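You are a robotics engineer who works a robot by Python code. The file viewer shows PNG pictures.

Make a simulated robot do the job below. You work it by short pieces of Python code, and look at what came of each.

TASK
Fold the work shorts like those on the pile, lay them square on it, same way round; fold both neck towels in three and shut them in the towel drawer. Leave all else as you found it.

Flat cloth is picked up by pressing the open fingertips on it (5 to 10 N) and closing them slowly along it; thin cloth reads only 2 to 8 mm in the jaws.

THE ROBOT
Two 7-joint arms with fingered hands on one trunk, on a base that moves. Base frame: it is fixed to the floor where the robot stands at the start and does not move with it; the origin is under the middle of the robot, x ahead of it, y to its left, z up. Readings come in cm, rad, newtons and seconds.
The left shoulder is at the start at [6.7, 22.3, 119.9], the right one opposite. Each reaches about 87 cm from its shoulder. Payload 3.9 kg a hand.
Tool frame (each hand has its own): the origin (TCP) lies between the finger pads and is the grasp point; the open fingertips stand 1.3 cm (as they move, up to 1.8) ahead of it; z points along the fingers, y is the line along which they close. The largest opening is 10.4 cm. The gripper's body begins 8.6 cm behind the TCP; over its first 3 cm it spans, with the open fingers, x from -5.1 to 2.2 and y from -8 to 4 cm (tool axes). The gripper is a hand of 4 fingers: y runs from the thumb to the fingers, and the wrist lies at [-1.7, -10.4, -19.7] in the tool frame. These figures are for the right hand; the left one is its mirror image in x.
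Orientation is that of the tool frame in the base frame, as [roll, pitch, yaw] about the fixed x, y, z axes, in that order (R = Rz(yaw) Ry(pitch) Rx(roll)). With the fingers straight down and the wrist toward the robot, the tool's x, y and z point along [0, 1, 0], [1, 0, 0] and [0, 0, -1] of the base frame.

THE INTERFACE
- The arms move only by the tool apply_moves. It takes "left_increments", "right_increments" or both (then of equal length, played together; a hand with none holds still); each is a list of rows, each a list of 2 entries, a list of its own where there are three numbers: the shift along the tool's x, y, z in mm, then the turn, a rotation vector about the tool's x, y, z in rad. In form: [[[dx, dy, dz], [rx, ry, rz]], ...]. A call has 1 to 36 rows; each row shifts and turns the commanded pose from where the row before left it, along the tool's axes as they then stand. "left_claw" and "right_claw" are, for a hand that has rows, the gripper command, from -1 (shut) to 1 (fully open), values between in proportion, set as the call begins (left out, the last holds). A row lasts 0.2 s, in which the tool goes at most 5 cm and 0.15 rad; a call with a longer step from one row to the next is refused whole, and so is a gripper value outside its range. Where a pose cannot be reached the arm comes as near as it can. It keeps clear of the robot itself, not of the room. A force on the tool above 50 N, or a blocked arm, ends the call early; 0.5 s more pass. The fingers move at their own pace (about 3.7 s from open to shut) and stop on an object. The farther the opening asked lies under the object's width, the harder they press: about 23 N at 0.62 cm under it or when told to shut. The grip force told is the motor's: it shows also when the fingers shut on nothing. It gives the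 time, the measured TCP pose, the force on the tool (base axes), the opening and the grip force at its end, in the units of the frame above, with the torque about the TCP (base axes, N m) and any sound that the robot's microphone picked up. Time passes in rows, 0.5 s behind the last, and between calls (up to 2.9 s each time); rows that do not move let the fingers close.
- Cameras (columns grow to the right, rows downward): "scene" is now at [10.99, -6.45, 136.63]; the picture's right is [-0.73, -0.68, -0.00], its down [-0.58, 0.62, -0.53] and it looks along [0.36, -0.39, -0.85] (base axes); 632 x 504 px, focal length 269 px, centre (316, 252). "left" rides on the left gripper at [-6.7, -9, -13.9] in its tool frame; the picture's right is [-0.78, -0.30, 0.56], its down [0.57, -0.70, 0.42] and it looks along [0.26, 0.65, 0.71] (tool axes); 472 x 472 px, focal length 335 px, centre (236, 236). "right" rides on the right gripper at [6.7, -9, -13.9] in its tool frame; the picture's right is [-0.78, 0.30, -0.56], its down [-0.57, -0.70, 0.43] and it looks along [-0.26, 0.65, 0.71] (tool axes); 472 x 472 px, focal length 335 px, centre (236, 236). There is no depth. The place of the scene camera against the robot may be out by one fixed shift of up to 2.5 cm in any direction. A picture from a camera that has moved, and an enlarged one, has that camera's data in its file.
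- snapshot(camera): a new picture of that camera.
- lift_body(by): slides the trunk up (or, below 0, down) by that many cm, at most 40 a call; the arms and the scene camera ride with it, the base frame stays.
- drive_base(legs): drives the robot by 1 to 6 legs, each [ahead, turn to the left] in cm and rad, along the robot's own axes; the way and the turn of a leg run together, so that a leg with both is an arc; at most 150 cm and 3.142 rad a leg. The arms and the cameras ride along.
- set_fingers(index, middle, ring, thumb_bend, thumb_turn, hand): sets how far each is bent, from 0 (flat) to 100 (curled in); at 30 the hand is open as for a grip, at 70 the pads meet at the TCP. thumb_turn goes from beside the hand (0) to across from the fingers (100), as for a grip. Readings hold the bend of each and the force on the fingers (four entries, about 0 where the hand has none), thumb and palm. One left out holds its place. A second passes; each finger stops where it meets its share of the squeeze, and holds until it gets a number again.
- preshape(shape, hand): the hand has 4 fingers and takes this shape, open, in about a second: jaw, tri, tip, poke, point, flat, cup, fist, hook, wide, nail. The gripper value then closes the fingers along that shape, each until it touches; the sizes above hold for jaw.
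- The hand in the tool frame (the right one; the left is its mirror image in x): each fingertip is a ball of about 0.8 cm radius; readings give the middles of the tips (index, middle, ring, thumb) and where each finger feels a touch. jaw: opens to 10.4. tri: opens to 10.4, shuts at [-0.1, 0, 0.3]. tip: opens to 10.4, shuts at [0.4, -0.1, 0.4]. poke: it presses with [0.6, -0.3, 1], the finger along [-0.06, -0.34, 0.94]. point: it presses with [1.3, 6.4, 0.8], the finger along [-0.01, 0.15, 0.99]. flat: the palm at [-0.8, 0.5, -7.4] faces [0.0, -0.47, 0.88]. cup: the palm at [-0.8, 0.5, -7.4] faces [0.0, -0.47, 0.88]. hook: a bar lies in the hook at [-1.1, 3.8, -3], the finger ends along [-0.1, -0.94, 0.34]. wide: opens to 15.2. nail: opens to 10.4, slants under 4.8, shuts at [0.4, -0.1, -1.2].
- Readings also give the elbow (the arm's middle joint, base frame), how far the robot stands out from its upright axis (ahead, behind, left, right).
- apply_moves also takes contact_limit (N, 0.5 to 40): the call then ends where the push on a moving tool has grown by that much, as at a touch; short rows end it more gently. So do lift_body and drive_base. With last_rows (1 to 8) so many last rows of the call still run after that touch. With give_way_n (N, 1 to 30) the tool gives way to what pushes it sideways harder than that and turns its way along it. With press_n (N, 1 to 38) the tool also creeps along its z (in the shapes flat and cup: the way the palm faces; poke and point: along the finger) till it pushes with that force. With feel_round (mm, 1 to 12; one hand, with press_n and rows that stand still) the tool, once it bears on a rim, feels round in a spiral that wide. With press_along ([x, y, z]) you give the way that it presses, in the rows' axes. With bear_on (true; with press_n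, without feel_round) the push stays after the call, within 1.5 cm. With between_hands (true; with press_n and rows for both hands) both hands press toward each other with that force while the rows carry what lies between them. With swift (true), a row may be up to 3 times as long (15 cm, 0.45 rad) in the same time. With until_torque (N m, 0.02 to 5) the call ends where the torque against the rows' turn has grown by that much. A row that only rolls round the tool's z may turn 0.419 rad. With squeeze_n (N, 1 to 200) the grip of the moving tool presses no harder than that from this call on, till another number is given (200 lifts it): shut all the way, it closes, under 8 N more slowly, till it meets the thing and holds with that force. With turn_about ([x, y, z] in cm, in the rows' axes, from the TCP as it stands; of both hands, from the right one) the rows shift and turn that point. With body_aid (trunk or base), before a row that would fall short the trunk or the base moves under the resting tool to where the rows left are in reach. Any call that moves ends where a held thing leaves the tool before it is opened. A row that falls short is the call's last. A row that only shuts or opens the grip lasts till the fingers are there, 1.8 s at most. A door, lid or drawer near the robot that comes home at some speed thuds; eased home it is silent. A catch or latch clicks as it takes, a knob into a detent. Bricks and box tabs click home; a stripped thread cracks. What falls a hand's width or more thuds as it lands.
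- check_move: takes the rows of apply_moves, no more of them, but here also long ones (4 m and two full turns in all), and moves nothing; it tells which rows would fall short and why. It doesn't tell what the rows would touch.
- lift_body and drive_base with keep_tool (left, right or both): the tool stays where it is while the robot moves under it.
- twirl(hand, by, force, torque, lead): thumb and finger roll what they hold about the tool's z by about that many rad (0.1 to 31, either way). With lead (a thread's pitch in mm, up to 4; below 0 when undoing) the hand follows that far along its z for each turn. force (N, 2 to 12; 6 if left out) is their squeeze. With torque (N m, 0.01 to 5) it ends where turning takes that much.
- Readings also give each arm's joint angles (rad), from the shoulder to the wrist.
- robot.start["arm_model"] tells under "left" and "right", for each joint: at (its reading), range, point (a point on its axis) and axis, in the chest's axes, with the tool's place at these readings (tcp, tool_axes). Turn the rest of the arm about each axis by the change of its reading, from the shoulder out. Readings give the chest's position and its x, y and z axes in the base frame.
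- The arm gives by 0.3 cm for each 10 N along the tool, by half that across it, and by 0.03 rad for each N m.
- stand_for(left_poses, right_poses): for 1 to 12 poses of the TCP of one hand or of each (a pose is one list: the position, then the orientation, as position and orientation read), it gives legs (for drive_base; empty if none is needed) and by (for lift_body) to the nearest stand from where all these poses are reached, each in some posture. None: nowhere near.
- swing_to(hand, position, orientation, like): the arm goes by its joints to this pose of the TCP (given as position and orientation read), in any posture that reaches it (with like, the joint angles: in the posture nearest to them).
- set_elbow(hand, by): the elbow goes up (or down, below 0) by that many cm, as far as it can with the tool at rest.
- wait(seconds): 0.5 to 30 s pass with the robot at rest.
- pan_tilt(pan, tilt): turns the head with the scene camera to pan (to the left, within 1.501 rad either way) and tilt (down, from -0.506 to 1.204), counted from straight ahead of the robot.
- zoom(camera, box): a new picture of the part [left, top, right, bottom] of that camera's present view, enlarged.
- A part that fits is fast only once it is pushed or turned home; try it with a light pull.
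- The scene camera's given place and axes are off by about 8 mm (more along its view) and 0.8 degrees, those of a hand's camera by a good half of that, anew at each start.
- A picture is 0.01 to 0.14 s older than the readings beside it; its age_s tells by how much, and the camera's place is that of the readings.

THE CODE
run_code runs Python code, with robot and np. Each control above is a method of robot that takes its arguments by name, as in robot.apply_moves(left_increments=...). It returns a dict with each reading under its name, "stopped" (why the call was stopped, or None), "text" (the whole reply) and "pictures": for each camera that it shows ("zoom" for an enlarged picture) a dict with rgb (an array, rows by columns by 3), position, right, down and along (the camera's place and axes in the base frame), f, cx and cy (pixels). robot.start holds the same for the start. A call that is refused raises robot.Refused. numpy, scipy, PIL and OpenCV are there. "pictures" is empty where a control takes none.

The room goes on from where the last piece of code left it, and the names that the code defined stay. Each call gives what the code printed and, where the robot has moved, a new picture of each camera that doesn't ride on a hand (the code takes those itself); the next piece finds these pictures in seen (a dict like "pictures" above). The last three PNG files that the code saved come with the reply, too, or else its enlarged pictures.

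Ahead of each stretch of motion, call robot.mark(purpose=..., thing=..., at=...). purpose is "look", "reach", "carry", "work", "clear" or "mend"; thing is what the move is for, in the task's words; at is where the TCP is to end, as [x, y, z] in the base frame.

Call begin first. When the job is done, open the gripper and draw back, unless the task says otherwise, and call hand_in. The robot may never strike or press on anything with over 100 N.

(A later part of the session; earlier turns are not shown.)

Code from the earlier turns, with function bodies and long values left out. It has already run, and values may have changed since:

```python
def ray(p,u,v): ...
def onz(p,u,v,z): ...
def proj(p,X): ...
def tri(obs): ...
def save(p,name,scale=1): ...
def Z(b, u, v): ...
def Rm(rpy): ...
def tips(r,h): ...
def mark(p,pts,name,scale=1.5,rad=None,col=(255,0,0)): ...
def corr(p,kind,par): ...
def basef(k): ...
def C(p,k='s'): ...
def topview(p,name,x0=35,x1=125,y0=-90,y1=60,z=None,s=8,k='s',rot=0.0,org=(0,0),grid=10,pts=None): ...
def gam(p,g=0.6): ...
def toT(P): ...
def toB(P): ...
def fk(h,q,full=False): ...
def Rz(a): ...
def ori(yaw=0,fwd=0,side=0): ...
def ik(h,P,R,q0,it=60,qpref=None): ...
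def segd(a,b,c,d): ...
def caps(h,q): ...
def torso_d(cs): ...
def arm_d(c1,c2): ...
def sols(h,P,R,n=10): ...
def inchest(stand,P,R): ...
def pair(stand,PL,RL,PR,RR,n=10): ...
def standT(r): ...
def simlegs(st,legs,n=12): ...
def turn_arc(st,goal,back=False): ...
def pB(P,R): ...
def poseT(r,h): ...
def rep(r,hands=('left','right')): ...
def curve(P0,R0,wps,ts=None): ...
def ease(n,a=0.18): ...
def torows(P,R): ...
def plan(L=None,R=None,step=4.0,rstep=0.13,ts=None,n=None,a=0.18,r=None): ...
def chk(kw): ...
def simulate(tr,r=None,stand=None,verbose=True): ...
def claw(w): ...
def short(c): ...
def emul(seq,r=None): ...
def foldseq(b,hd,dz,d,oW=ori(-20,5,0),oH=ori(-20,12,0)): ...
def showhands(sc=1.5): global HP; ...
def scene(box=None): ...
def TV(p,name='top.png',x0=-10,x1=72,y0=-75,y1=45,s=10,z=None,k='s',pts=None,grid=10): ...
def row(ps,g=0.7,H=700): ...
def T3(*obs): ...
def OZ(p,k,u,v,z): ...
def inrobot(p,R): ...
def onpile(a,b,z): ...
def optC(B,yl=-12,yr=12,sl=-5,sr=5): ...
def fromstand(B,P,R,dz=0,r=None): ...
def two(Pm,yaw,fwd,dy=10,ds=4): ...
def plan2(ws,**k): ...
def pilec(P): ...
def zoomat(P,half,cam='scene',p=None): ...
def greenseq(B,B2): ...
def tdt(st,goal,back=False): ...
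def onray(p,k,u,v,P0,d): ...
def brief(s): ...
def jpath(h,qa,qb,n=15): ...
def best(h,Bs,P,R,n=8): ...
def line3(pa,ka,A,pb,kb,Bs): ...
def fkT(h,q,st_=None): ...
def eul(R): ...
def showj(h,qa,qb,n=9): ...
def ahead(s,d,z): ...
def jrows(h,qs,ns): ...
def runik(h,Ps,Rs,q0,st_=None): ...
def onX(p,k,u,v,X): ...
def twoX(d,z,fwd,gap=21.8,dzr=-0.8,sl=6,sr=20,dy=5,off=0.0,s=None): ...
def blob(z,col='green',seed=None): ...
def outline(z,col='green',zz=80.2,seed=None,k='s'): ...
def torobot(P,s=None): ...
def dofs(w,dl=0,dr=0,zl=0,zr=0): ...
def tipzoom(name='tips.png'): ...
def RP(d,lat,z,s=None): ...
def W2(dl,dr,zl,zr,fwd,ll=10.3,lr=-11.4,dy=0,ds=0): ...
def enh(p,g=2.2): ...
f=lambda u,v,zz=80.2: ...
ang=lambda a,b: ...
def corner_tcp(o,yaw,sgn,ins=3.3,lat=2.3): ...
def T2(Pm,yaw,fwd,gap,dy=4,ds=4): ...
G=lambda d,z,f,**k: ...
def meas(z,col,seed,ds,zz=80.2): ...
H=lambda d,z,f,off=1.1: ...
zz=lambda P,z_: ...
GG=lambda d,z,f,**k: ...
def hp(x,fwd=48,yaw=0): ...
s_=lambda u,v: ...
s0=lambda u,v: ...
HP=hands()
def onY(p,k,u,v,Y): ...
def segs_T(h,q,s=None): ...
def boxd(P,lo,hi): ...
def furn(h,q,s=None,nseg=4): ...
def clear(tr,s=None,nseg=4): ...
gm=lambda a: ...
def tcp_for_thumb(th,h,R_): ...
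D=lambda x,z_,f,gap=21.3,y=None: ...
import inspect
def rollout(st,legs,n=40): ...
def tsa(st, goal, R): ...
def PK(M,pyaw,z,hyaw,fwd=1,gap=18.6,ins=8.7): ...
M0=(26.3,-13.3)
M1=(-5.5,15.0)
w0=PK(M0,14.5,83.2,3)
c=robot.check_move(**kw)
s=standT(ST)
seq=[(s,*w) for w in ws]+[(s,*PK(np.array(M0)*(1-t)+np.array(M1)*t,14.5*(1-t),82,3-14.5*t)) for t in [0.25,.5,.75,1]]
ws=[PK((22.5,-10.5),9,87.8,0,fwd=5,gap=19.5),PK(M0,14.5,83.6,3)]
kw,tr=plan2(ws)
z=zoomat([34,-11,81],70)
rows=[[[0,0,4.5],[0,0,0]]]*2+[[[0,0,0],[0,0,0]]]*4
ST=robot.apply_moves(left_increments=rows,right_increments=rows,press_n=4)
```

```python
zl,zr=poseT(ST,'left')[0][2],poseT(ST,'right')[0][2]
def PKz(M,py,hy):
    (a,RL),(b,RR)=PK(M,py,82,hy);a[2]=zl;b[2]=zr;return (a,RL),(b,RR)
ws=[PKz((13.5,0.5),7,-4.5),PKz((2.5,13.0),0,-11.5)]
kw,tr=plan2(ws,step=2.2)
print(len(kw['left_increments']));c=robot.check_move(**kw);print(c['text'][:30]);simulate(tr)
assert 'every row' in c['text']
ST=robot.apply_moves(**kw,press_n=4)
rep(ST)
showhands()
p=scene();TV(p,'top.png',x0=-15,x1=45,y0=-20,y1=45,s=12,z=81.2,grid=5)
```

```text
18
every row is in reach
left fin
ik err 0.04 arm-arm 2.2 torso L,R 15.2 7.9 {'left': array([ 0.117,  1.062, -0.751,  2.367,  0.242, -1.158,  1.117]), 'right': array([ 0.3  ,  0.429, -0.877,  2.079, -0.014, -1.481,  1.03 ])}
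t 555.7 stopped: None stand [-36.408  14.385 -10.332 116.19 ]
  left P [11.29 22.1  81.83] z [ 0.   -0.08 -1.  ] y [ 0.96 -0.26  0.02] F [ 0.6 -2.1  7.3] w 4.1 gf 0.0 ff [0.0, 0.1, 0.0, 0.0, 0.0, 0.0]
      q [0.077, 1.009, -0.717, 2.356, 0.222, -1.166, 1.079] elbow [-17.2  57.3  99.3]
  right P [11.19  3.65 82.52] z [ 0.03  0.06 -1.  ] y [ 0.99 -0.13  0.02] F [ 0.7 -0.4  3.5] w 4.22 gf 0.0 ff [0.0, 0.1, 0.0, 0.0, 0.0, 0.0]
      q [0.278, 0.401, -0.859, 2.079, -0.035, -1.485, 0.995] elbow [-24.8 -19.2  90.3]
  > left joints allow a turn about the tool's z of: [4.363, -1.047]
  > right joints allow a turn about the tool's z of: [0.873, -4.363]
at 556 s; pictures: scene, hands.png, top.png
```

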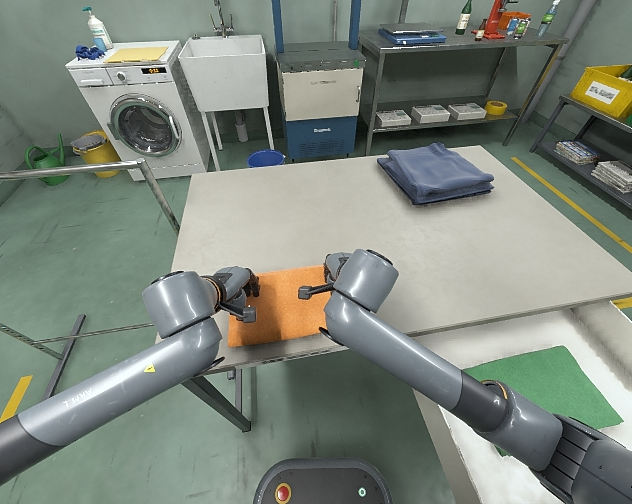

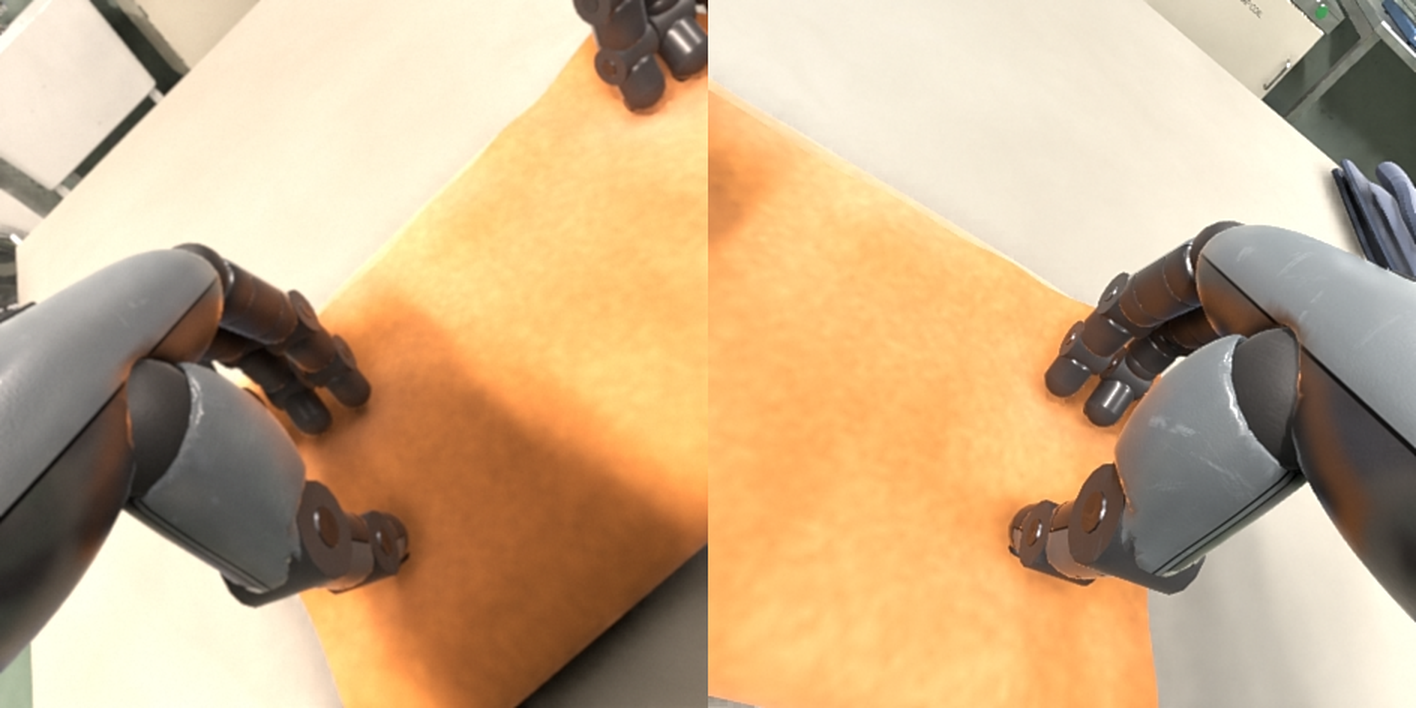

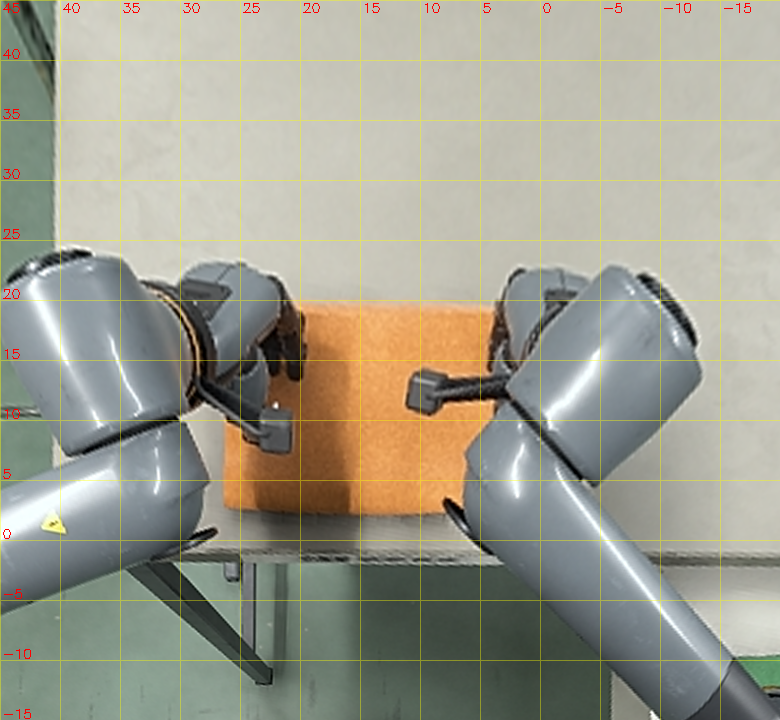

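```python
(PL,RL),(PR,RR)=poseT(ST,'left'),poseT(ST,'right')
d=np.array([-7.7,2.3,0])
kw,tr=plan(L=[(PL+d+[0,0,0.1],RL)],R=[(PR+d,RR)],step=1.8)
print(len(kw['left_increments']));c=robot.check_move(**kw);print(c['text'][:130]);simulate(tr);clear(tr)
# later lift
kw2,tr2=plan(L=[(PL+d,RL),(PL+d+[0,0,3],RL)],R=[(PR+d,RR),(PR+d+[0,0,2.6],RR)],step=1.8)
c=robot.check_move(**kw2);print(c['text'][:130]);simulate(tr2)
```

```text
5
every row is in reach
left fingertips at the last pose, as now bent (base frame): [[60.4, 21.7, 81.3], [61.2, 23.6, 81.3], [62.0, 
ik err 0.02 arm-arm 2.3 torso L,R -6.0 3.4 {'left': array([-0.612, -0.361, -0.412,  2.468, -0.262, -1.323, -0.241]), 'right': array([ 0.136,  0.435, -1.002,  2.257, -0.205, -1.561,  1.067])}
left {'table': 11.6, 'front': 33.2, 'wallL': 33.1, 'wallR': 81.9} ikerr 0.02 [-0.61 -0.36 -0.41  2.47 -0.26 -1.32 -0.24]
right {'table': 12.3, 'front': 6.9, 'wallL': 8.0, 'wallR': 38.2} ikerr 0.0 [ 0.14  0.44 -1.    2.26 -0.2  -1.56  1.07]
left hand would fall short: row 10, 11 (row 10: the arm would meet the robot's body; short by 1.3 cm and 0.0 rad; another posture 
ik err 16.5 arm-arm 1.5 torso L,R -6.0 3.3 {'left': array([-0.627, -0.361, -0.416,  2.473, -0.494, -1.374, -0.576]), 'right': array([ 0.167,  0.412, -0.983,  2.304, -0.18 , -1.641,  1.042])}
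at 556 s; pictures: scene
```

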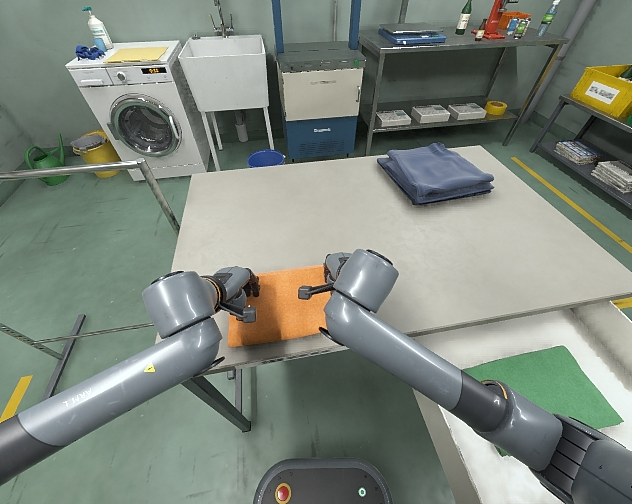

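```python
ST=robot.drive_base(legs=[[-16.2,0.18]],keep_tool='both')
rep(ST);print(ST['text'][-200:])
showhands()
p=scene();TV(p,'top.png',x0=-15,x1=45,y0=-20,y1=45,s=12,z=81.2,grid=5)
```

```text
t 560.1 stopped: None stand [-52.42   15.94   -0.124 116.16 ]
  left P [11.32 22.13 81.84] z [ 0.   -0.07 -1.  ] y [ 0.96 -0.26  0.02] F [-0.7  0.9  6. ] w 3.12 gf 0.8 ff [0.0, 0.0, 0.1, 0.0, 0.0, 0.1]
      q [0.677, 0.616, -0.873, 1.665, 0.511, -1.073, 0.789] elbow [-24.8  50.7  98.8]
  right P [11.18  3.6  82.5 ] z [ 0.03  0.07 -1.  ] y [ 0.99 -0.13  0.02] F [0.1 1.9 2.8] w 4.24 gf 0.0 ff [0.0, 0.0, 0.0, 0.0, 0.0, 0.0]
      q [0.482, 0.433, -0.609, 1.688, 0.168, -1.323, 0.92] elbow [-28.8 -15.6  93.7]
0.147]
stands out: [70.0, 24.0, 42.0, 39.0]
chest position: [1.53, 23.34, 116.16]
chest axes: [[0.9892, -0.1465, 0.0011], [0.1465, 0.9892, -0.0005], [-0.001, 0.0006, 1.0]]
head pan, tilt: [0.0, 0.848]
at 560 s; pictures: scene, hands.png, top.png
```

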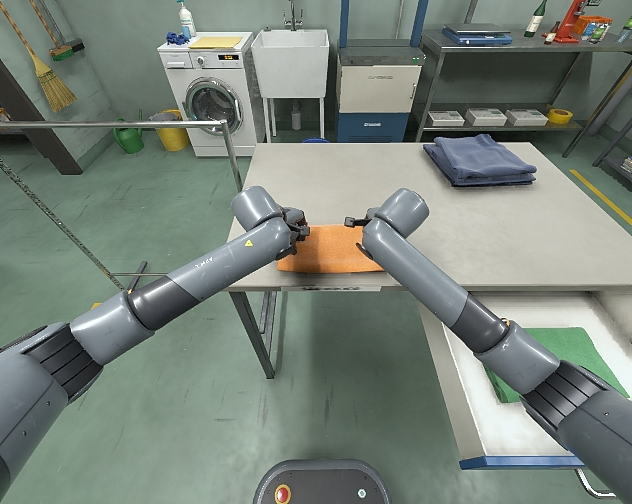

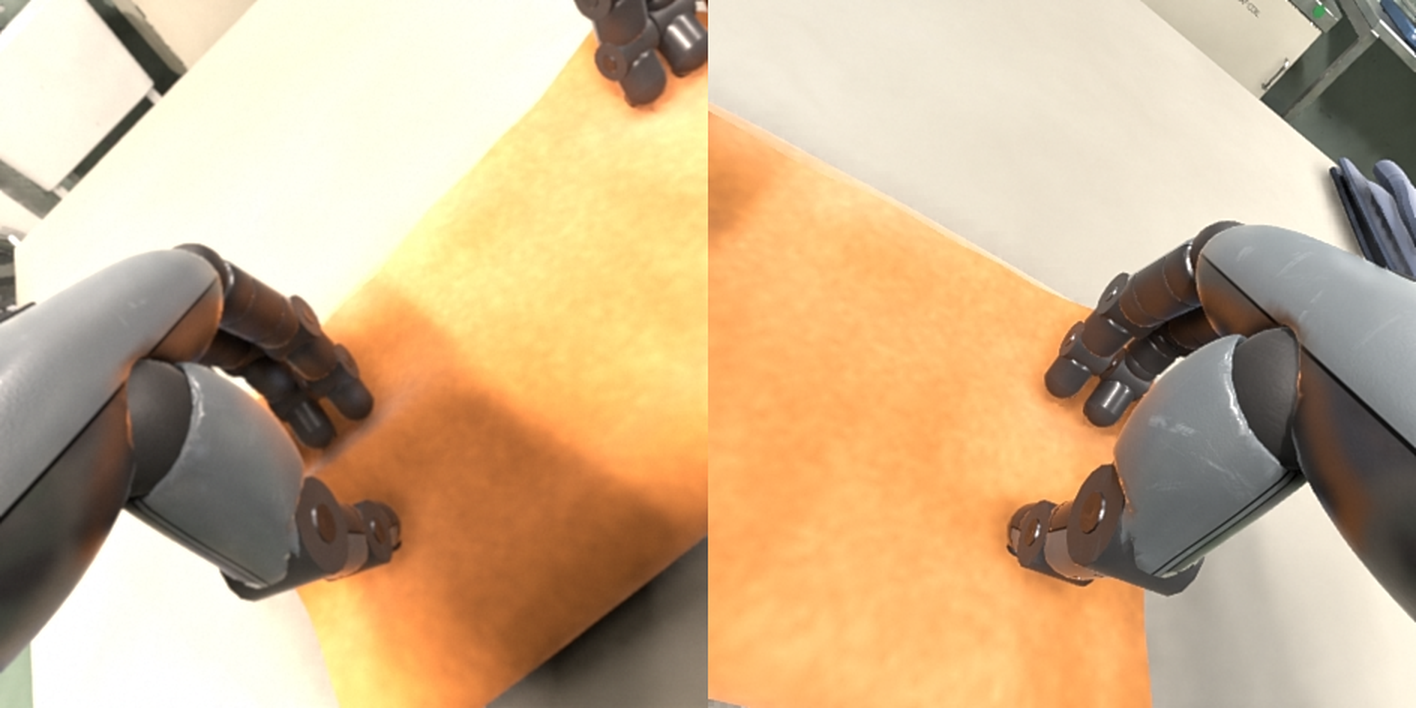

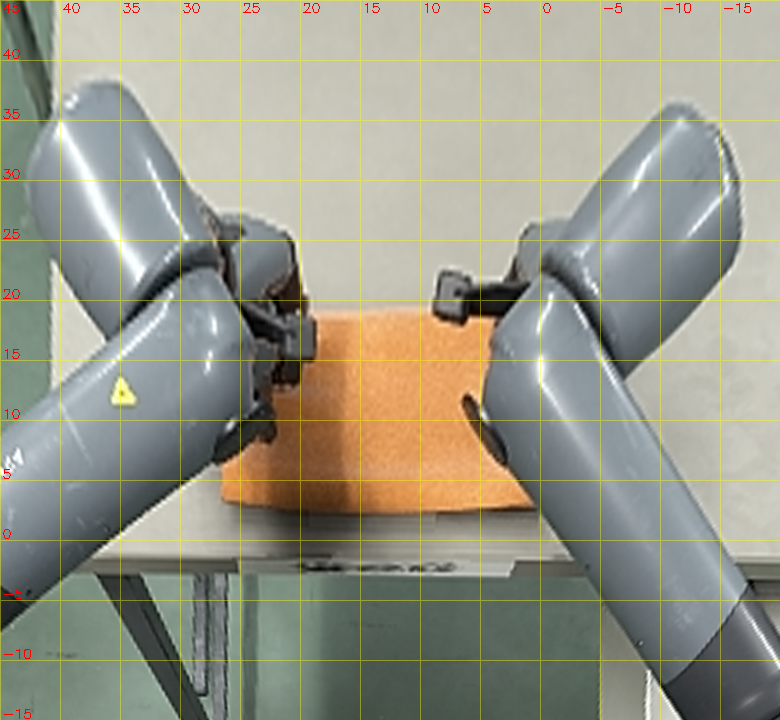

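```python
(PL,RL),(PR,RR)=poseT(ST,'left'),poseT(ST,'right')
d=np.array([-8.0,3.0,0])
kw,tr=plan(L=[(PL+d+[0,0,0.15],RL)],R=[(PR+d,RR)],step=1.5)
print(len(kw['left_increments']));c=robot.check_move(**kw);print(c['text'][:30]);simulate(tr);clear(tr)
assert 'every row' in c['text']
ST=robot.apply_moves(**kw,press_n=3.5)
rep(ST)
showhands()
p=scene();TV(p,'top.png',x0=-15,x1=30,y0=-10,y1=42,s=15,z=80.5,grid=5)
```

```text
7
every row is in reach
left fin
ik err 0.03 arm-arm 2.3 torso L,R 18.2 11.2 {'left': array([ 0.469,  0.785, -0.836,  2.002,  0.43 , -1.132,  0.866]), 'right': array([ 0.32 ,  0.435, -0.685,  1.948,  0.035, -1.446,  1.008])}
left {'table': 11.5, 'front': 49.2, 'wallL': 37.7, 'wallR': 85.9} ikerr 0.03 [ 0.47  0.78 -0.84  2.    0.43 -1.13  0.87]
right {'table': 12.2, 'front': 8.4, 'wallL': 9.2, 'wallR': 41.9} ikerr 0.02 [ 0.32  0.43 -0.68  1.95  0.03 -1.45  1.01]
t 562.0 stopped: None stand [-52.351  15.879  -0.13  116.18 ]
  left P [ 3.46 25.02 81.94] z [-0.   -0.08 -1.  ] y [ 0.96 -0.27  0.02] F [ 0.1 -1.1  3.5] w 3.12 gf 0.4 ff [0.0, 0.0, 0.0, 0.0, 0.0, 0.1]
      q [0.461, 0.775, -0.826, 1.998, 0.431, -1.129, 0.855] elbow [-30.6  55.7  97.7]
  right P [ 3.27  6.54 82.5 ] z [ 0.03  0.07 -1.  ] y [ 0.99 -0.13  0.02] F [ 0.9 -0.1  4. ] w 4.12 gf 0.0 ff [0.1, 0.0, 0.0, 0.0, 0.0, 0.0]
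      q [0.316, 0.424, -0.681, 1.944, 0.024, -1.447, 0.998] elbow [-33.5 -16.   91.2]
  > left joints allow a turn about the tool's z of: [3.665, -0.873]
  > right joints allow a turn about the tool's z of: [0.873, -4.189]
at 563 s; pictures: scene, hands.png, top.png
```

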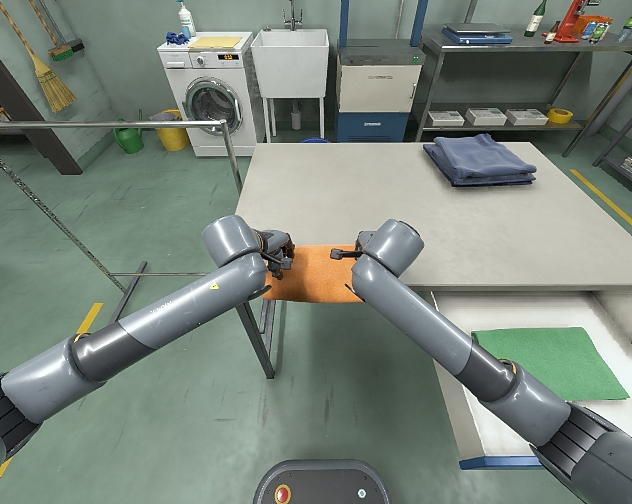

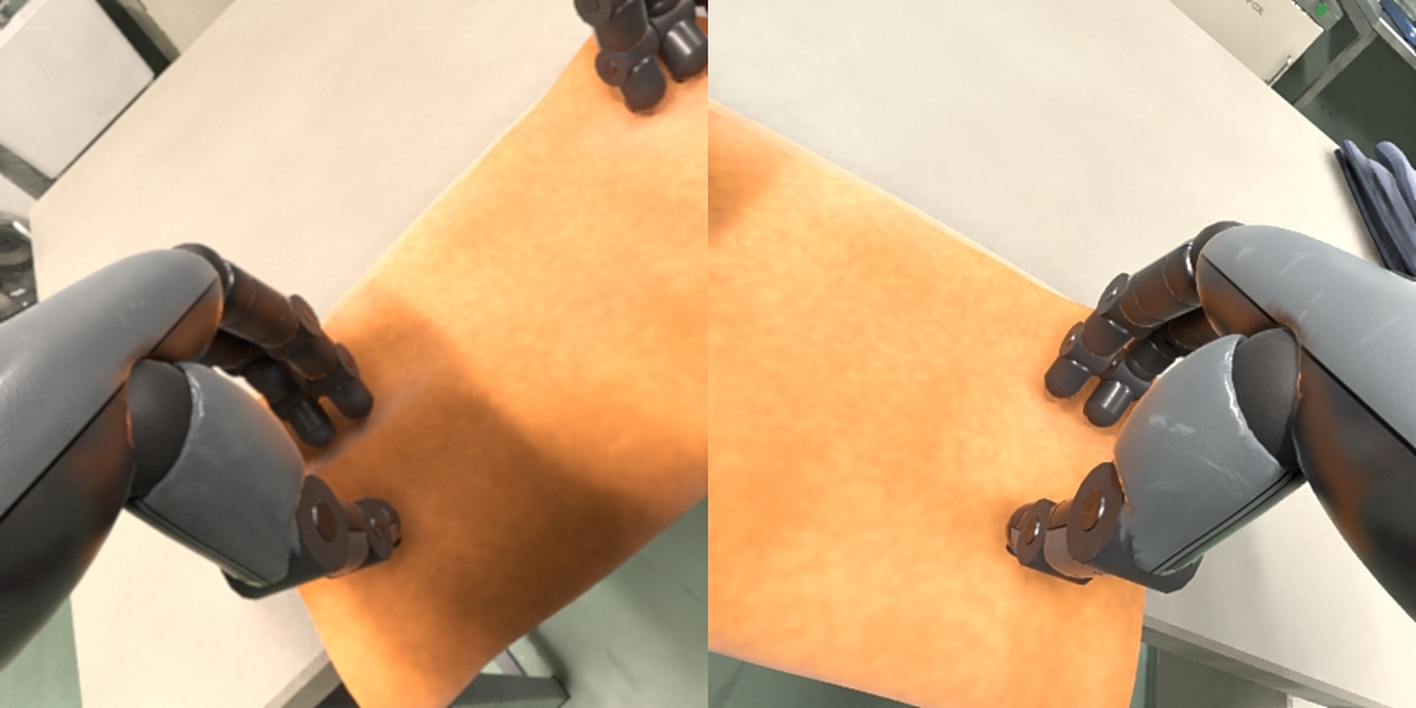

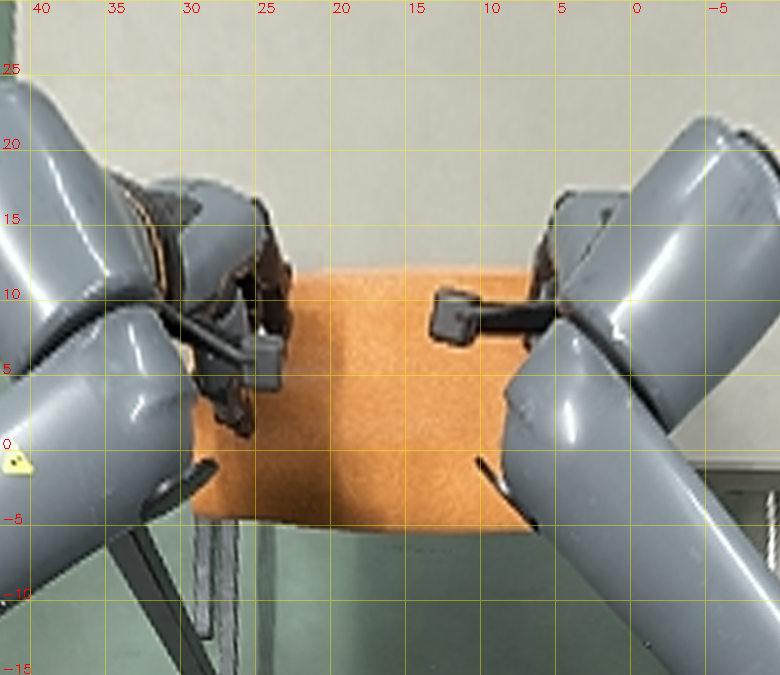

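```python
(PL,RL),(PR,RR)=poseT(ST,'left'),poseT(ST,'right')
YC=15.4
def G2(xl,zl,fl,xr,zr,fr,gap=21.4,yc=None):
    yc=YC if yc is None else yc
    return T2([xl,yc,zl],0,fl,gap)[0],T2([xr,yc,zr],0,fr,gap)[1]
ws=[G2(2.0,85.8,6,2.0,85.8,6,gap=19.5),G2(-4,86.3,32,-4,86.3,30,gap=21),G2(-9.5,82.5,66,-9.5,82.8,62)]
kw,tr=plan2(ws)
print(len(kw['left_increments']));c=robot.check_move(**kw);print(c['text'][:30]);simulate(tr);clear(tr);clear(tr,nseg=7)
for h in tr:
    print(h,np.round([P+R@[0,-4.1,0.3] for P,R in zip(*tr[h])],1).tolist())
```

```text
11
every row is in reach
left fin
ik err 0.03 arm-arm 2.4 torso L,R 2.4 1.6 {'left': array([-0.13 ,  0.8  , -0.986,  1.849, -1.812, -1.088,  2.226]), 'right': array([-0.4  ,  0.642, -0.667,  1.923, -2.018, -0.765,  2.29 ])}
left {'table': 11.9, 'front': 35.6, 'wallL': 35.3, 'wallR': 86.2} ikerr 0.03 [-0.13  0.8  -0.99  1.85 -1.81 -1.09  2.23]
right {'table': 12.7, 'front': 4.9, 'wallL': 5.1, 'wallR': 37.8} ikerr 0.02 [-0.4   0.64 -0.67  1.92 -2.02 -0.77  2.29]
left {'table': 1.2, 'front': 29.2, 'wallL': 28.9, 'wallR': 80.0} ikerr 0.03 [-0.13  0.8  -0.99  1.85 -1.81 -1.09  2.23]
right {'table': 1.7, 'front': 4.9, 'wallL': 5.1, 'wallR': 37.8} ikerr 0.02 [-0.4   0.64 -0.67  1.92 -2.02 -0.77  2.29]
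left [[-0.5, 26.1, 81.6], [-0.9, 25.9, 83.0], [-1.8, 25.5, 85.0], [-3.0, 25.5, 84.9], [-4.6, 25.8, 84.6], [-6.3, 26.0, 84.2], [-7.5, 26.2, 83.8], [-8.5, 26.2, 83.1], [-9.4, 26.3, 82.1], [-10.1, 26.3, 80.8], [-10.7, 26.4, 79.4], [-10.9, 26.4, 78.6]]
right [[-0.8, 7.1, 82.1], [-1.0, 6.6, 83.2], [-1.8, 5.6, 84.9], [-2.8, 5.2, 84.9], [-4.5, 4.9, 84.6], [-6.2, 4.7, 84.3], [-7.6, 4.6, 83.9], [-8.6, 4.6, 83.3], [-9.6, 4.5, 82.3], [-10.3, 4.5, 81.1], [-10.9, 4.4, 79.8], [-11.2, 4.4, 79.0]]
at 563 s; pictures: scene
```

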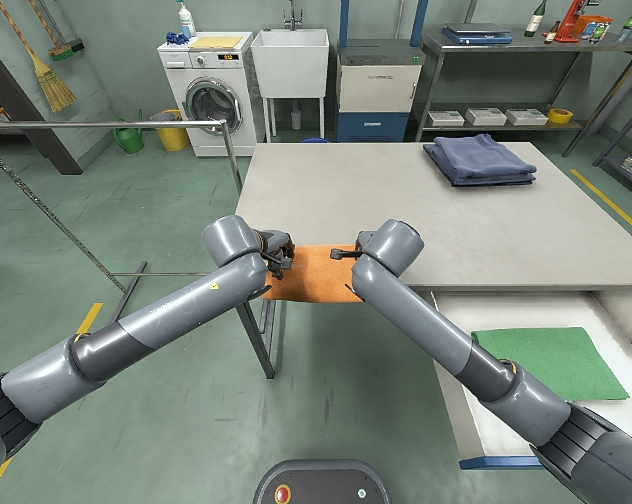

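```python
robot.mark(purpose='reach',thing='orange neck towel',at=list(toB(np.array([-2.1,26,80.8]))))
Ls=[PL,PL+[-0.3,0,0],PL+[-0.6,0,0.1],PL+[-0.7,0,1.0],PL+[-0.8,0,2.2],PL+[-1.0,0,3.0]]
Rs=[PR,PR,PR+[0,0,0.1],PR+[-0.1,0,0.9],PR+[-0.3,-0.1,1.9],PR+[-0.6,-0.3,2.6]]
ST=robot.apply_moves(left_increments=torows(Ls,[RL]*6),right_increments=torows(Rs,[RR]*6))
rep(ST)
ws=[G2(-4,86.3,32,-4,86.3,30,gap=21),G2(-9.5,82.5,66,-9.5,82.8,62)]
kw,tr=plan2(ws)
c=robot.check_move(**kw);print(len(kw['left_increments']),c['text'][:30]);clear(tr)
for h in tr:
    print(h,np.round([P+R@[0,-4.1,0.3] for P,R in zip(*tr[h])],1).tolist())
showhands()
```

```text
t 564.1 stopped: None stand [-52.291  15.888  -0.141 116.18 ]
  left P [ 2.37 25.02 84.78] z [-0.   -0.08 -1.  ] y [ 0.96 -0.27  0.02] F [-0.4 -0.8 -0.6] w 4.08 gf 0.0 ff [0.0, 0.0, 0.0, 0.1, 0.0, 0.1]
      q [0.466, 0.805, -0.791, 2.086, 0.466, -1.204, 0.866] elbow [-30.5  56.4  98.4]
  right P [ 2.59  6.3  84.91] z [ 0.03  0.07 -1.  ] y [ 0.99 -0.13  0.02] F [-0.1  0.3 -0.4] w 4.18 gf 0.1 ff [0.1, 0.0, 0.0, 0.0, 0.0, 0.1]
      q [0.323, 0.428, -0.654, 2.011, 0.047, -1.518, 0.981] elbow [-33.3 -16.1  91.4]
  > left joints allow a turn about the tool's z of: [3.84, -1.047]
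  > right joints allow a turn about the tool's z of: [1.047, -4.189]
10 every row is in reach
left fin
left {'table': 14.9, 'front': 35.6, 'wallL': 35.3, 'wallR': 86.2} ikerr 0.04 [-0.19  0.76 -0.91  1.85 -1.87 -1.03  2.24]
right {'table': 15.3, 'front': 4.7, 'wallL': 4.9, 'wallR': 37.4} ikerr 0.03 [-0.36  0.69 -0.72  1.92 -1.95 -0.82  2.26]
left [[-1.6, 26.1, 84.4], [-2.4, 26.1, 84.6], [-3.8, 26.2, 84.7], [-5.1, 26.2, 84.5], [-6.3, 26.2, 84.2], [-7.4, 26.2, 83.8], [-8.3, 26.2, 83.2], [-9.2, 26.3, 82.2], [-9.9, 26.3, 80.9], [-10.6, 26.4, 79.5], [-10.9, 26.4, 78.6]]
right [[-1.5, 6.9, 84.5], [-2.3, 6.5, 84.7], [-3.8, 5.9, 84.8], [-5.1, 5.4, 84.6], [-6.4, 4.9, 84.3], [-7.5, 4.6, 84.0], [-8.4, 4.6, 83.3], [-9.3, 4.5, 82.4], [-10.1, 4.5, 81.2], [-10.8, 4.4, 79.8], [-11.2, 4.4, 79.0]]
at 565 s; pictures: scene, hands.png
```

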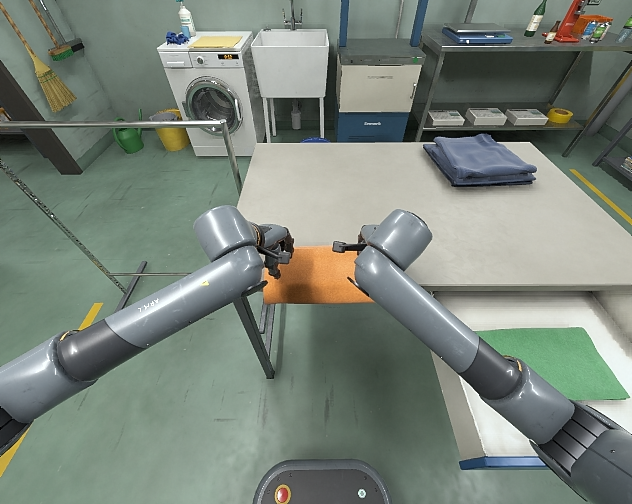

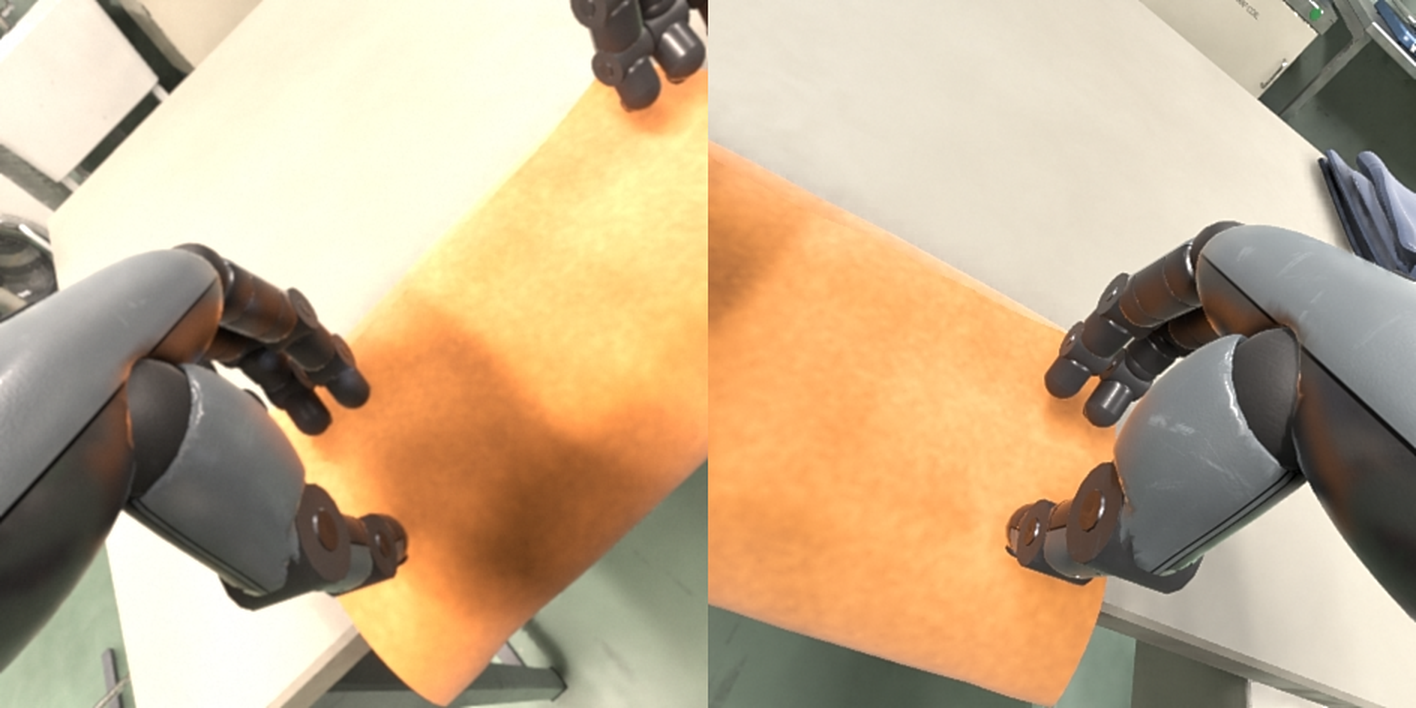

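```python
ST=robot.apply_moves(**kw,left_claw=claw(6.6),right_claw=claw(6.6))
rep(ST)
showhands()
p=scene();TV(p,'top.png',x0=-15,x1=30,y0=-10,y1=42,s=15,z=81.2,grid=5)
```

```text
t 567.4 stopped: None stand [-52.307  15.926  -0.141 116.17 ]
  left P [-9.49 26.08 82.42] z [ 0.91 -0.07 -0.41] y [ 0.4  -0.07  0.91] F [-0.6 -1.1  0.3] w 6.44 gf 0.2 ff [0.0, 0.1, 0.1, 0.0, 0.0, 0.0]
      q [-0.159, 0.78, -0.953, 1.845, -1.847, -1.065, 2.236] elbow [-48.1  56.7  94. ]
  right P [-9.5   4.7  82.71] z [ 0.88  0.07 -0.47] y [0.47 0.07 0.88] F [0.1 1.  0.5] w 6.66 gf 0.1 ff [0.0, 0.0, 0.0, 0.0, 0.0, 0.1]
      q [-0.314, 0.728, -0.775, 1.915, -1.901, -0.869, 2.241] elbow [-52.4 -23.8  93.9]
  > left joints allow a turn about the tool's z of: [1.396, -2.094]
  > right joints allow a turn about the tool's z of: [1.745, -5.411]
at 567 s; pictures: scene, hands.png, top.png
```

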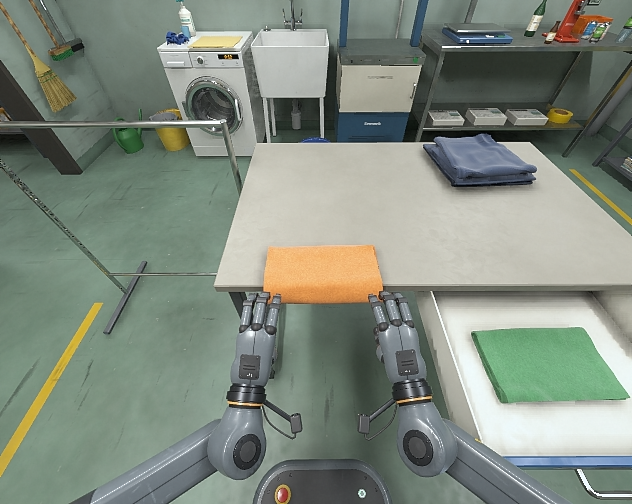

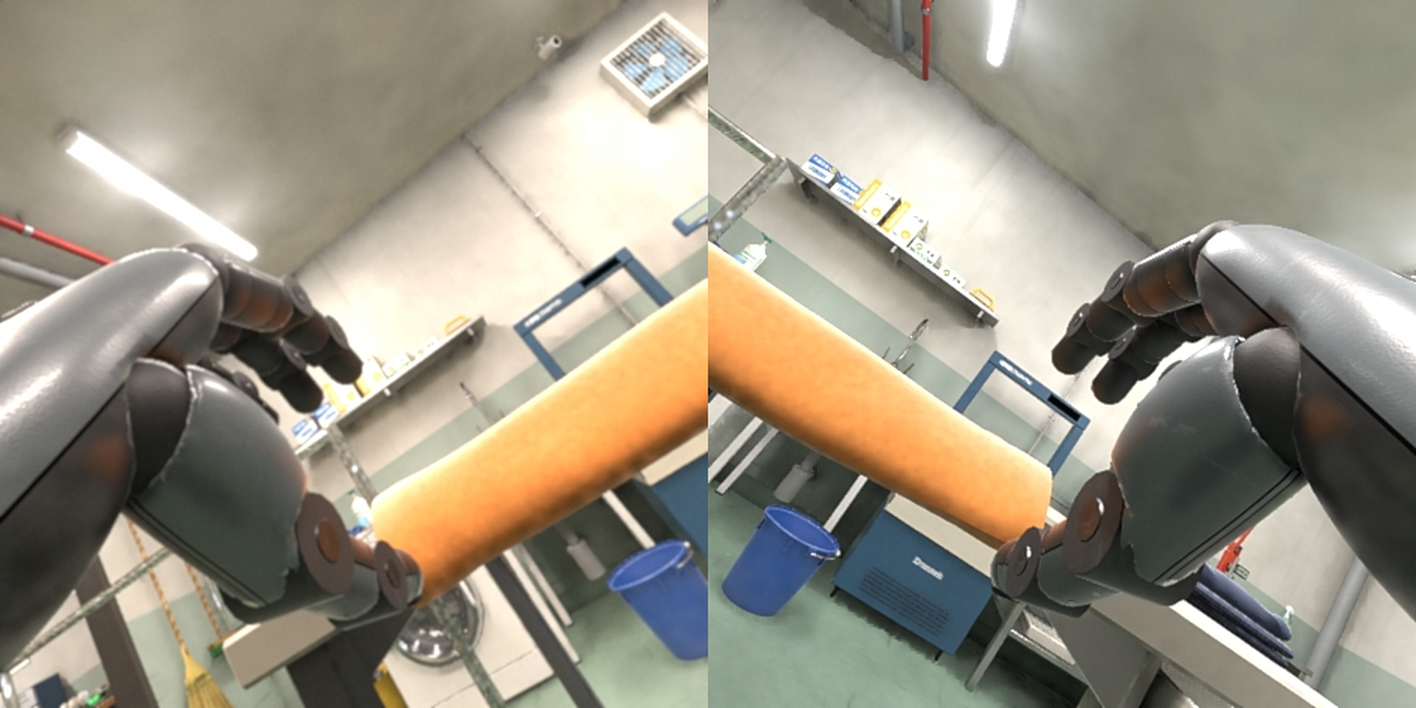

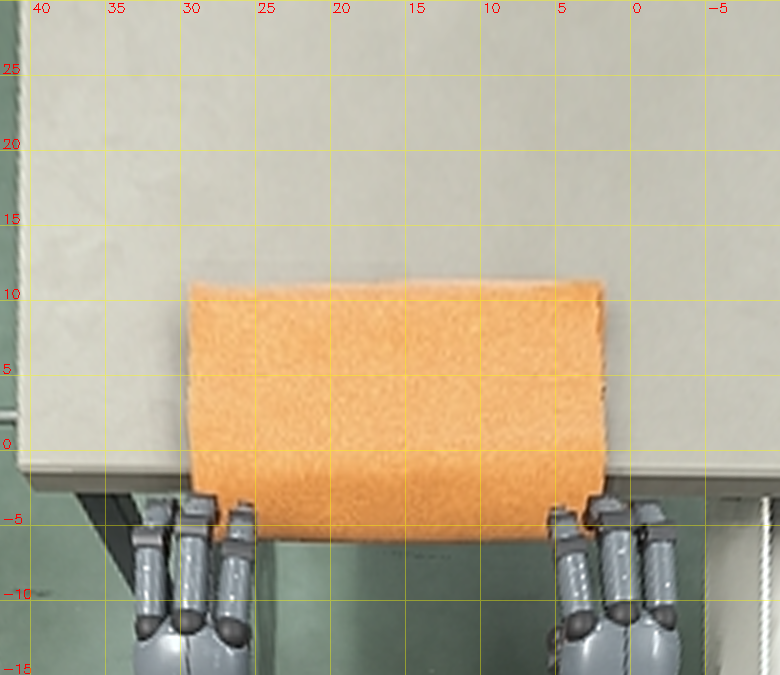

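```python
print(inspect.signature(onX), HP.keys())
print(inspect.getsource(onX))
for X in [-2.5,-3.5,-4.5]:
    print(X,'L',[onX(HP['left'],'l',u/1.5,v/1.5,X) for u,v in [(428,602),(520,537),(700,430)]],'R',[onX(HP['right'],'r',(u-708)/1.5,v/1.5,X) for u,v in [(1005,545),(900,482),(712,372)]])
for X in [0]:
    print(X,'top L',[onX(HP['left'],'l',u/1.5,v/1.5,X) for u,v in [(380,495),(520,405),(700,287)]],'R',[onX(HP['right'],'r',(u-708)/1.5,v/1.5,X) for u,v in [(1048,468),(900,372),(712,243)]])
for z_ in [76,77,78,79]:
    print(z_,OZ(p,'s',290,303,z_),OZ(p,'s',360,303,z_))
print(np.round([toT(t) for t in tips(ST,'left')],1),np.round([toT(t) for t in tips(ST,'right')],1))
```

```text
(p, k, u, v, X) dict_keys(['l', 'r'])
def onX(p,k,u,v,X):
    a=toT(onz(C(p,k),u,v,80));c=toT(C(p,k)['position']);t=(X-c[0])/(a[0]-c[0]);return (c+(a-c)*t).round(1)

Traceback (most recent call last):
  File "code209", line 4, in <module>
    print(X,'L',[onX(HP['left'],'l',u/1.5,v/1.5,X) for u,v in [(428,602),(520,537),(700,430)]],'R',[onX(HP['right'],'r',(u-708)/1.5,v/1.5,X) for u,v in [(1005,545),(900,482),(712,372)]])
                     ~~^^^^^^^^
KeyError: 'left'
at 567 s; pictures: none, as the robot has not moved
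```

```python
for X in [-2.5,-3.5,-4.5]:
    print(X,'L',[onX(HP['l'],'l',u/1.5,v/1.5,X).tolist() for u,v in [(428,602),(520,537),(700,430)]],'R',[onX(HP['r'],'r',(u-708)/1.5,v/1.5,X).tolist() for u,v in [(1005,545),(900,482),(712,372)]])
for X in [0]:
    print(X,'top L',[onX(HP['l'],'l',u/1.5,v/1.5,X).tolist() for u,v in [(380,495),(520,405),(700,287)]],'R',[onX(HP['r'],'r',(u-708)/1.5,v/1.5,X).tolist() for u,v in [(1048,468),(900,372),(712,243)]])
for z_ in [76,77,78,79]:
    print(z_,OZ(p,'s',290,303,z_),OZ(p,'s',360,303,z_))
print(np.round([toT(t) for t in tips(ST,'left')],1),np.round([toT(t) for t in tips(ST,'right')],1))
print('table lower edge', onX(HP['l'],'l',240/1.5,680/1.5,-0.2),onX(HP['l'],'l',225/1.5,640/1.5,-0.2), onX(HP['r'],'r',(1300-708)/1.5,668/1.5,-0.2),onX(HP['r'],'r',(1280-708)/1.5,703/1.5,-0.2))
```

```text
-2.5 L [[-2.5, 28.5, 76.2], [-2.5, 23.4, 76.5], [-2.5, 14.7, 76.5]] R [[-2.5, 2.6, 78.2], [-2.5, 8.2, 78.0], [-2.5, 17.1, 77.6]]
-3.5 L [[-3.5, 28.2, 76.4], [-3.5, 23.3, 76.7], [-3.5, 15.0, 76.6]] R [[-3.5, 2.9, 78.3], [-3.5, 8.3, 78.1], [-3.5, 16.8, 77.7]]
-4.5 L [[-4.5, 27.9, 76.6], [-4.5, 23.2, 76.8], [-4.5, 15.2, 76.8]] R [[-4.5, 3.2, 78.4], [-4.5, 8.3, 78.2], [-4.5, 16.4, 77.9]]
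0 top L [[0.0, 28.6, 81.5], [0.0, 19.9, 81.3], [0.0, 10.0, 81.3]] R [[0.0, 2.1, 82.3], [0.0, 11.3, 82.0], [-0.0, 21.5, 81.9]]
76 [-2.8 23.4 76. ] [-3.   6.5 76. ]
77 [-3.4 23.3 77. ] [-3.6  6.7 77. ]
78 [-4.  23.2 78. ] [-4.2  6.9 78. ]
79 [-4.6 23.1 79. ] [-4.8  7.1 79. ]
[[ -7.6  24.7  85.9]
 [ -7.4  26.9  86. ]
 [ -7.5  29.1  86.3]
 [-10.9  26.3  78.5]] [[ -7.4   6.1  86. ]
 [ -7.2   4.   86. ]
 [ -7.3   1.7  86.4]
 [-11.2   4.4  78.8]]
table lower edge [-0.2 40.8 77.4] [-0.2 40.6 79.6] [ -0.2 -17.4  81.1] [ -0.2 -17.1  78.8]
at 567 s; pictures: none, as the robot has not moved
```

```python
def GT(x,zl,zr,fl=70,fr=62,yl=26.2,yr=4.9):
    (_,RL),(_,RR)=G2(0,0,fl,0,0,fr)
    return (tcp_for_thumb([x,yl,zl],'left',RL),RL),(tcp_for_thumb([x,yr,zr],'right',RR),RR)
ws=[GT(-8.5,75.9,76.9,fl=69),GT(-5.5,75.3,76.5),GT(-1.7,75.4,76.6)]
kw,tr=plan2(ws,step=1.5)
c=robot.check_move(**kw);print(len(kw['left_increments']),c['text'][:30]);clear(tr);simulate(tr)
for h in tr:
    t=np.array(ST[h+'_fingertips'])
    print(h,'thumb',np.round([P+R@t[3] for P,R in zip(*tr[h])],1)[:,[0,2]].tolist())
    print(h,'index',np.round([P+R@t[0] for P,R in zip(*tr[h])],1)[:,[0,2]].tolist())
    print(tr[h][0][-1].round(1))
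```

```text
8 every row is in reach
left fin
left {'table': 11.5, 'front': 35.4, 'wallL': 34.7, 'wallR': 85.9} ikerr 0.03 [ 0.06  0.64 -0.93  1.52 -1.88 -1.04  2.4 ]
right {'table': 10.9, 'front': 1.8, 'wallL': 2.0, 'wallR': 38.6} ikerr 0.04 [-0.08  0.6  -0.74  1.66 -1.85 -0.77  2.29]
ik err 0.04 arm-arm 4.6 torso L,R 2.5 2.4 {'left': array([ 0.057,  0.643, -0.93 ,  1.518, -1.88 , -1.043,  2.4  ]), 'right': array([-0.08 ,  0.599, -0.737,  1.658, -1.854, -0.771,  2.294])}
left thumb [[-10.9, 78.5], [-10.4, 77.6], [-9.4, 76.4], [-8.2, 75.8], [-6.8, 75.4], [-5.3, 75.3], [-3.9, 75.3], [-2.5, 75.3], [-1.7, 75.4]]
left index [[-7.6, 85.9], [-7.2, 85.1], [-6.4, 84.0], [-5.3, 83.4], [-4.0, 83.1], [-2.6, 83.0], [-1.2, 83.0], [0.2, 83.0], [1.0, 83.1]]
[-0.6 26.  79.5]
right thumb [[-11.2, 78.8], [-10.6, 78.1], [-9.5, 77.3], [-8.2, 76.8], [-6.8, 76.6], [-5.4, 76.5], [-4.0, 76.5], [-2.5, 76.5], [-1.7, 76.6]]
right index [[-7.4, 86.0], [-6.8, 85.4], [-5.6, 84.5], [-4.4, 84.1], [-3.0, 83.8], [-1.6, 83.7], [-0.1, 83.7], [1.3, 83.8], [2.1, 83.8]]
[ 0.1  5.2 80.5]
at 567 s; pictures: scene
```

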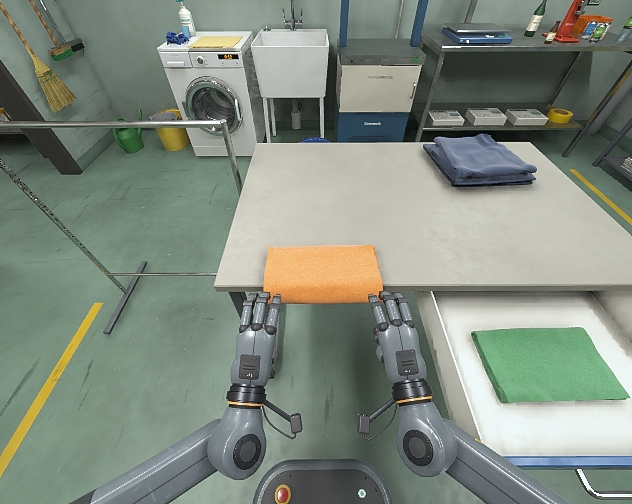

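```python
ws=[GT(-8.5,75.9,77.0,fl=69,fr=61),GT(-5.5,75.3,76.6,fr=61),GT(-1.7,75.4,76.7,fr=61)]
kw,tr=plan2(ws,step=1.5)
clear(tr)
ST=robot.apply_moves(**kw,contact_limit=8)
rep(ST)
showhands()
z=zoomat([-2,15,79],55); save(z['rgb'],'z1.png')
```

```text
left {'table': 11.5, 'front': 35.4, 'wallL': 34.7, 'wallR': 85.9} ikerr 0.03 [ 0.06  0.64 -0.93  1.52 -1.88 -1.04  2.4 ]
right {'table': 10.9, 'front': 2.0, 'wallL': 2.2, 'wallR': 38.6} ikerr 0.04 [-0.09  0.6  -0.73  1.67 -1.83 -0.75  2.27]
t 572.0 stopped: None stand [-52.293  15.898  -0.141 116.17 ]
  left P [-0.51 26.05 79.48] z [ 0.94 -0.07 -0.35] y [ 0.34 -0.07  0.94] F [-0.7 -1.   0.2] w 6.44 gf 0.1 ff [0.0, 0.1, 0.1, 0.0, 0.1, 0.1]
      q [0.059, 0.648, -0.934, 1.52, -1.873, -1.044, 2.398] elbow [-41.7  53.6  91.8]
  right P [ 0.19  5.1  80.66] z [ 0.87  0.07 -0.49] y [0.48 0.07 0.87] F [-0.   1.   0.4] w 6.66 gf 0.0 ff [0.0, 0.0, 0.1, 0.1, 0.0, 0.0]
      q [-0.077, 0.607, -0.74, 1.67, -1.824, -0.759, 2.271] elbow [-45.5 -21.3  91.2]
  > left joints allow a turn about the tool's z of: [5.585, -1.571]
  > right joints allow a turn about the tool's z of: [1.571, -5.934]
at 572 s; pictures: scene, hands.png, z1.png
```

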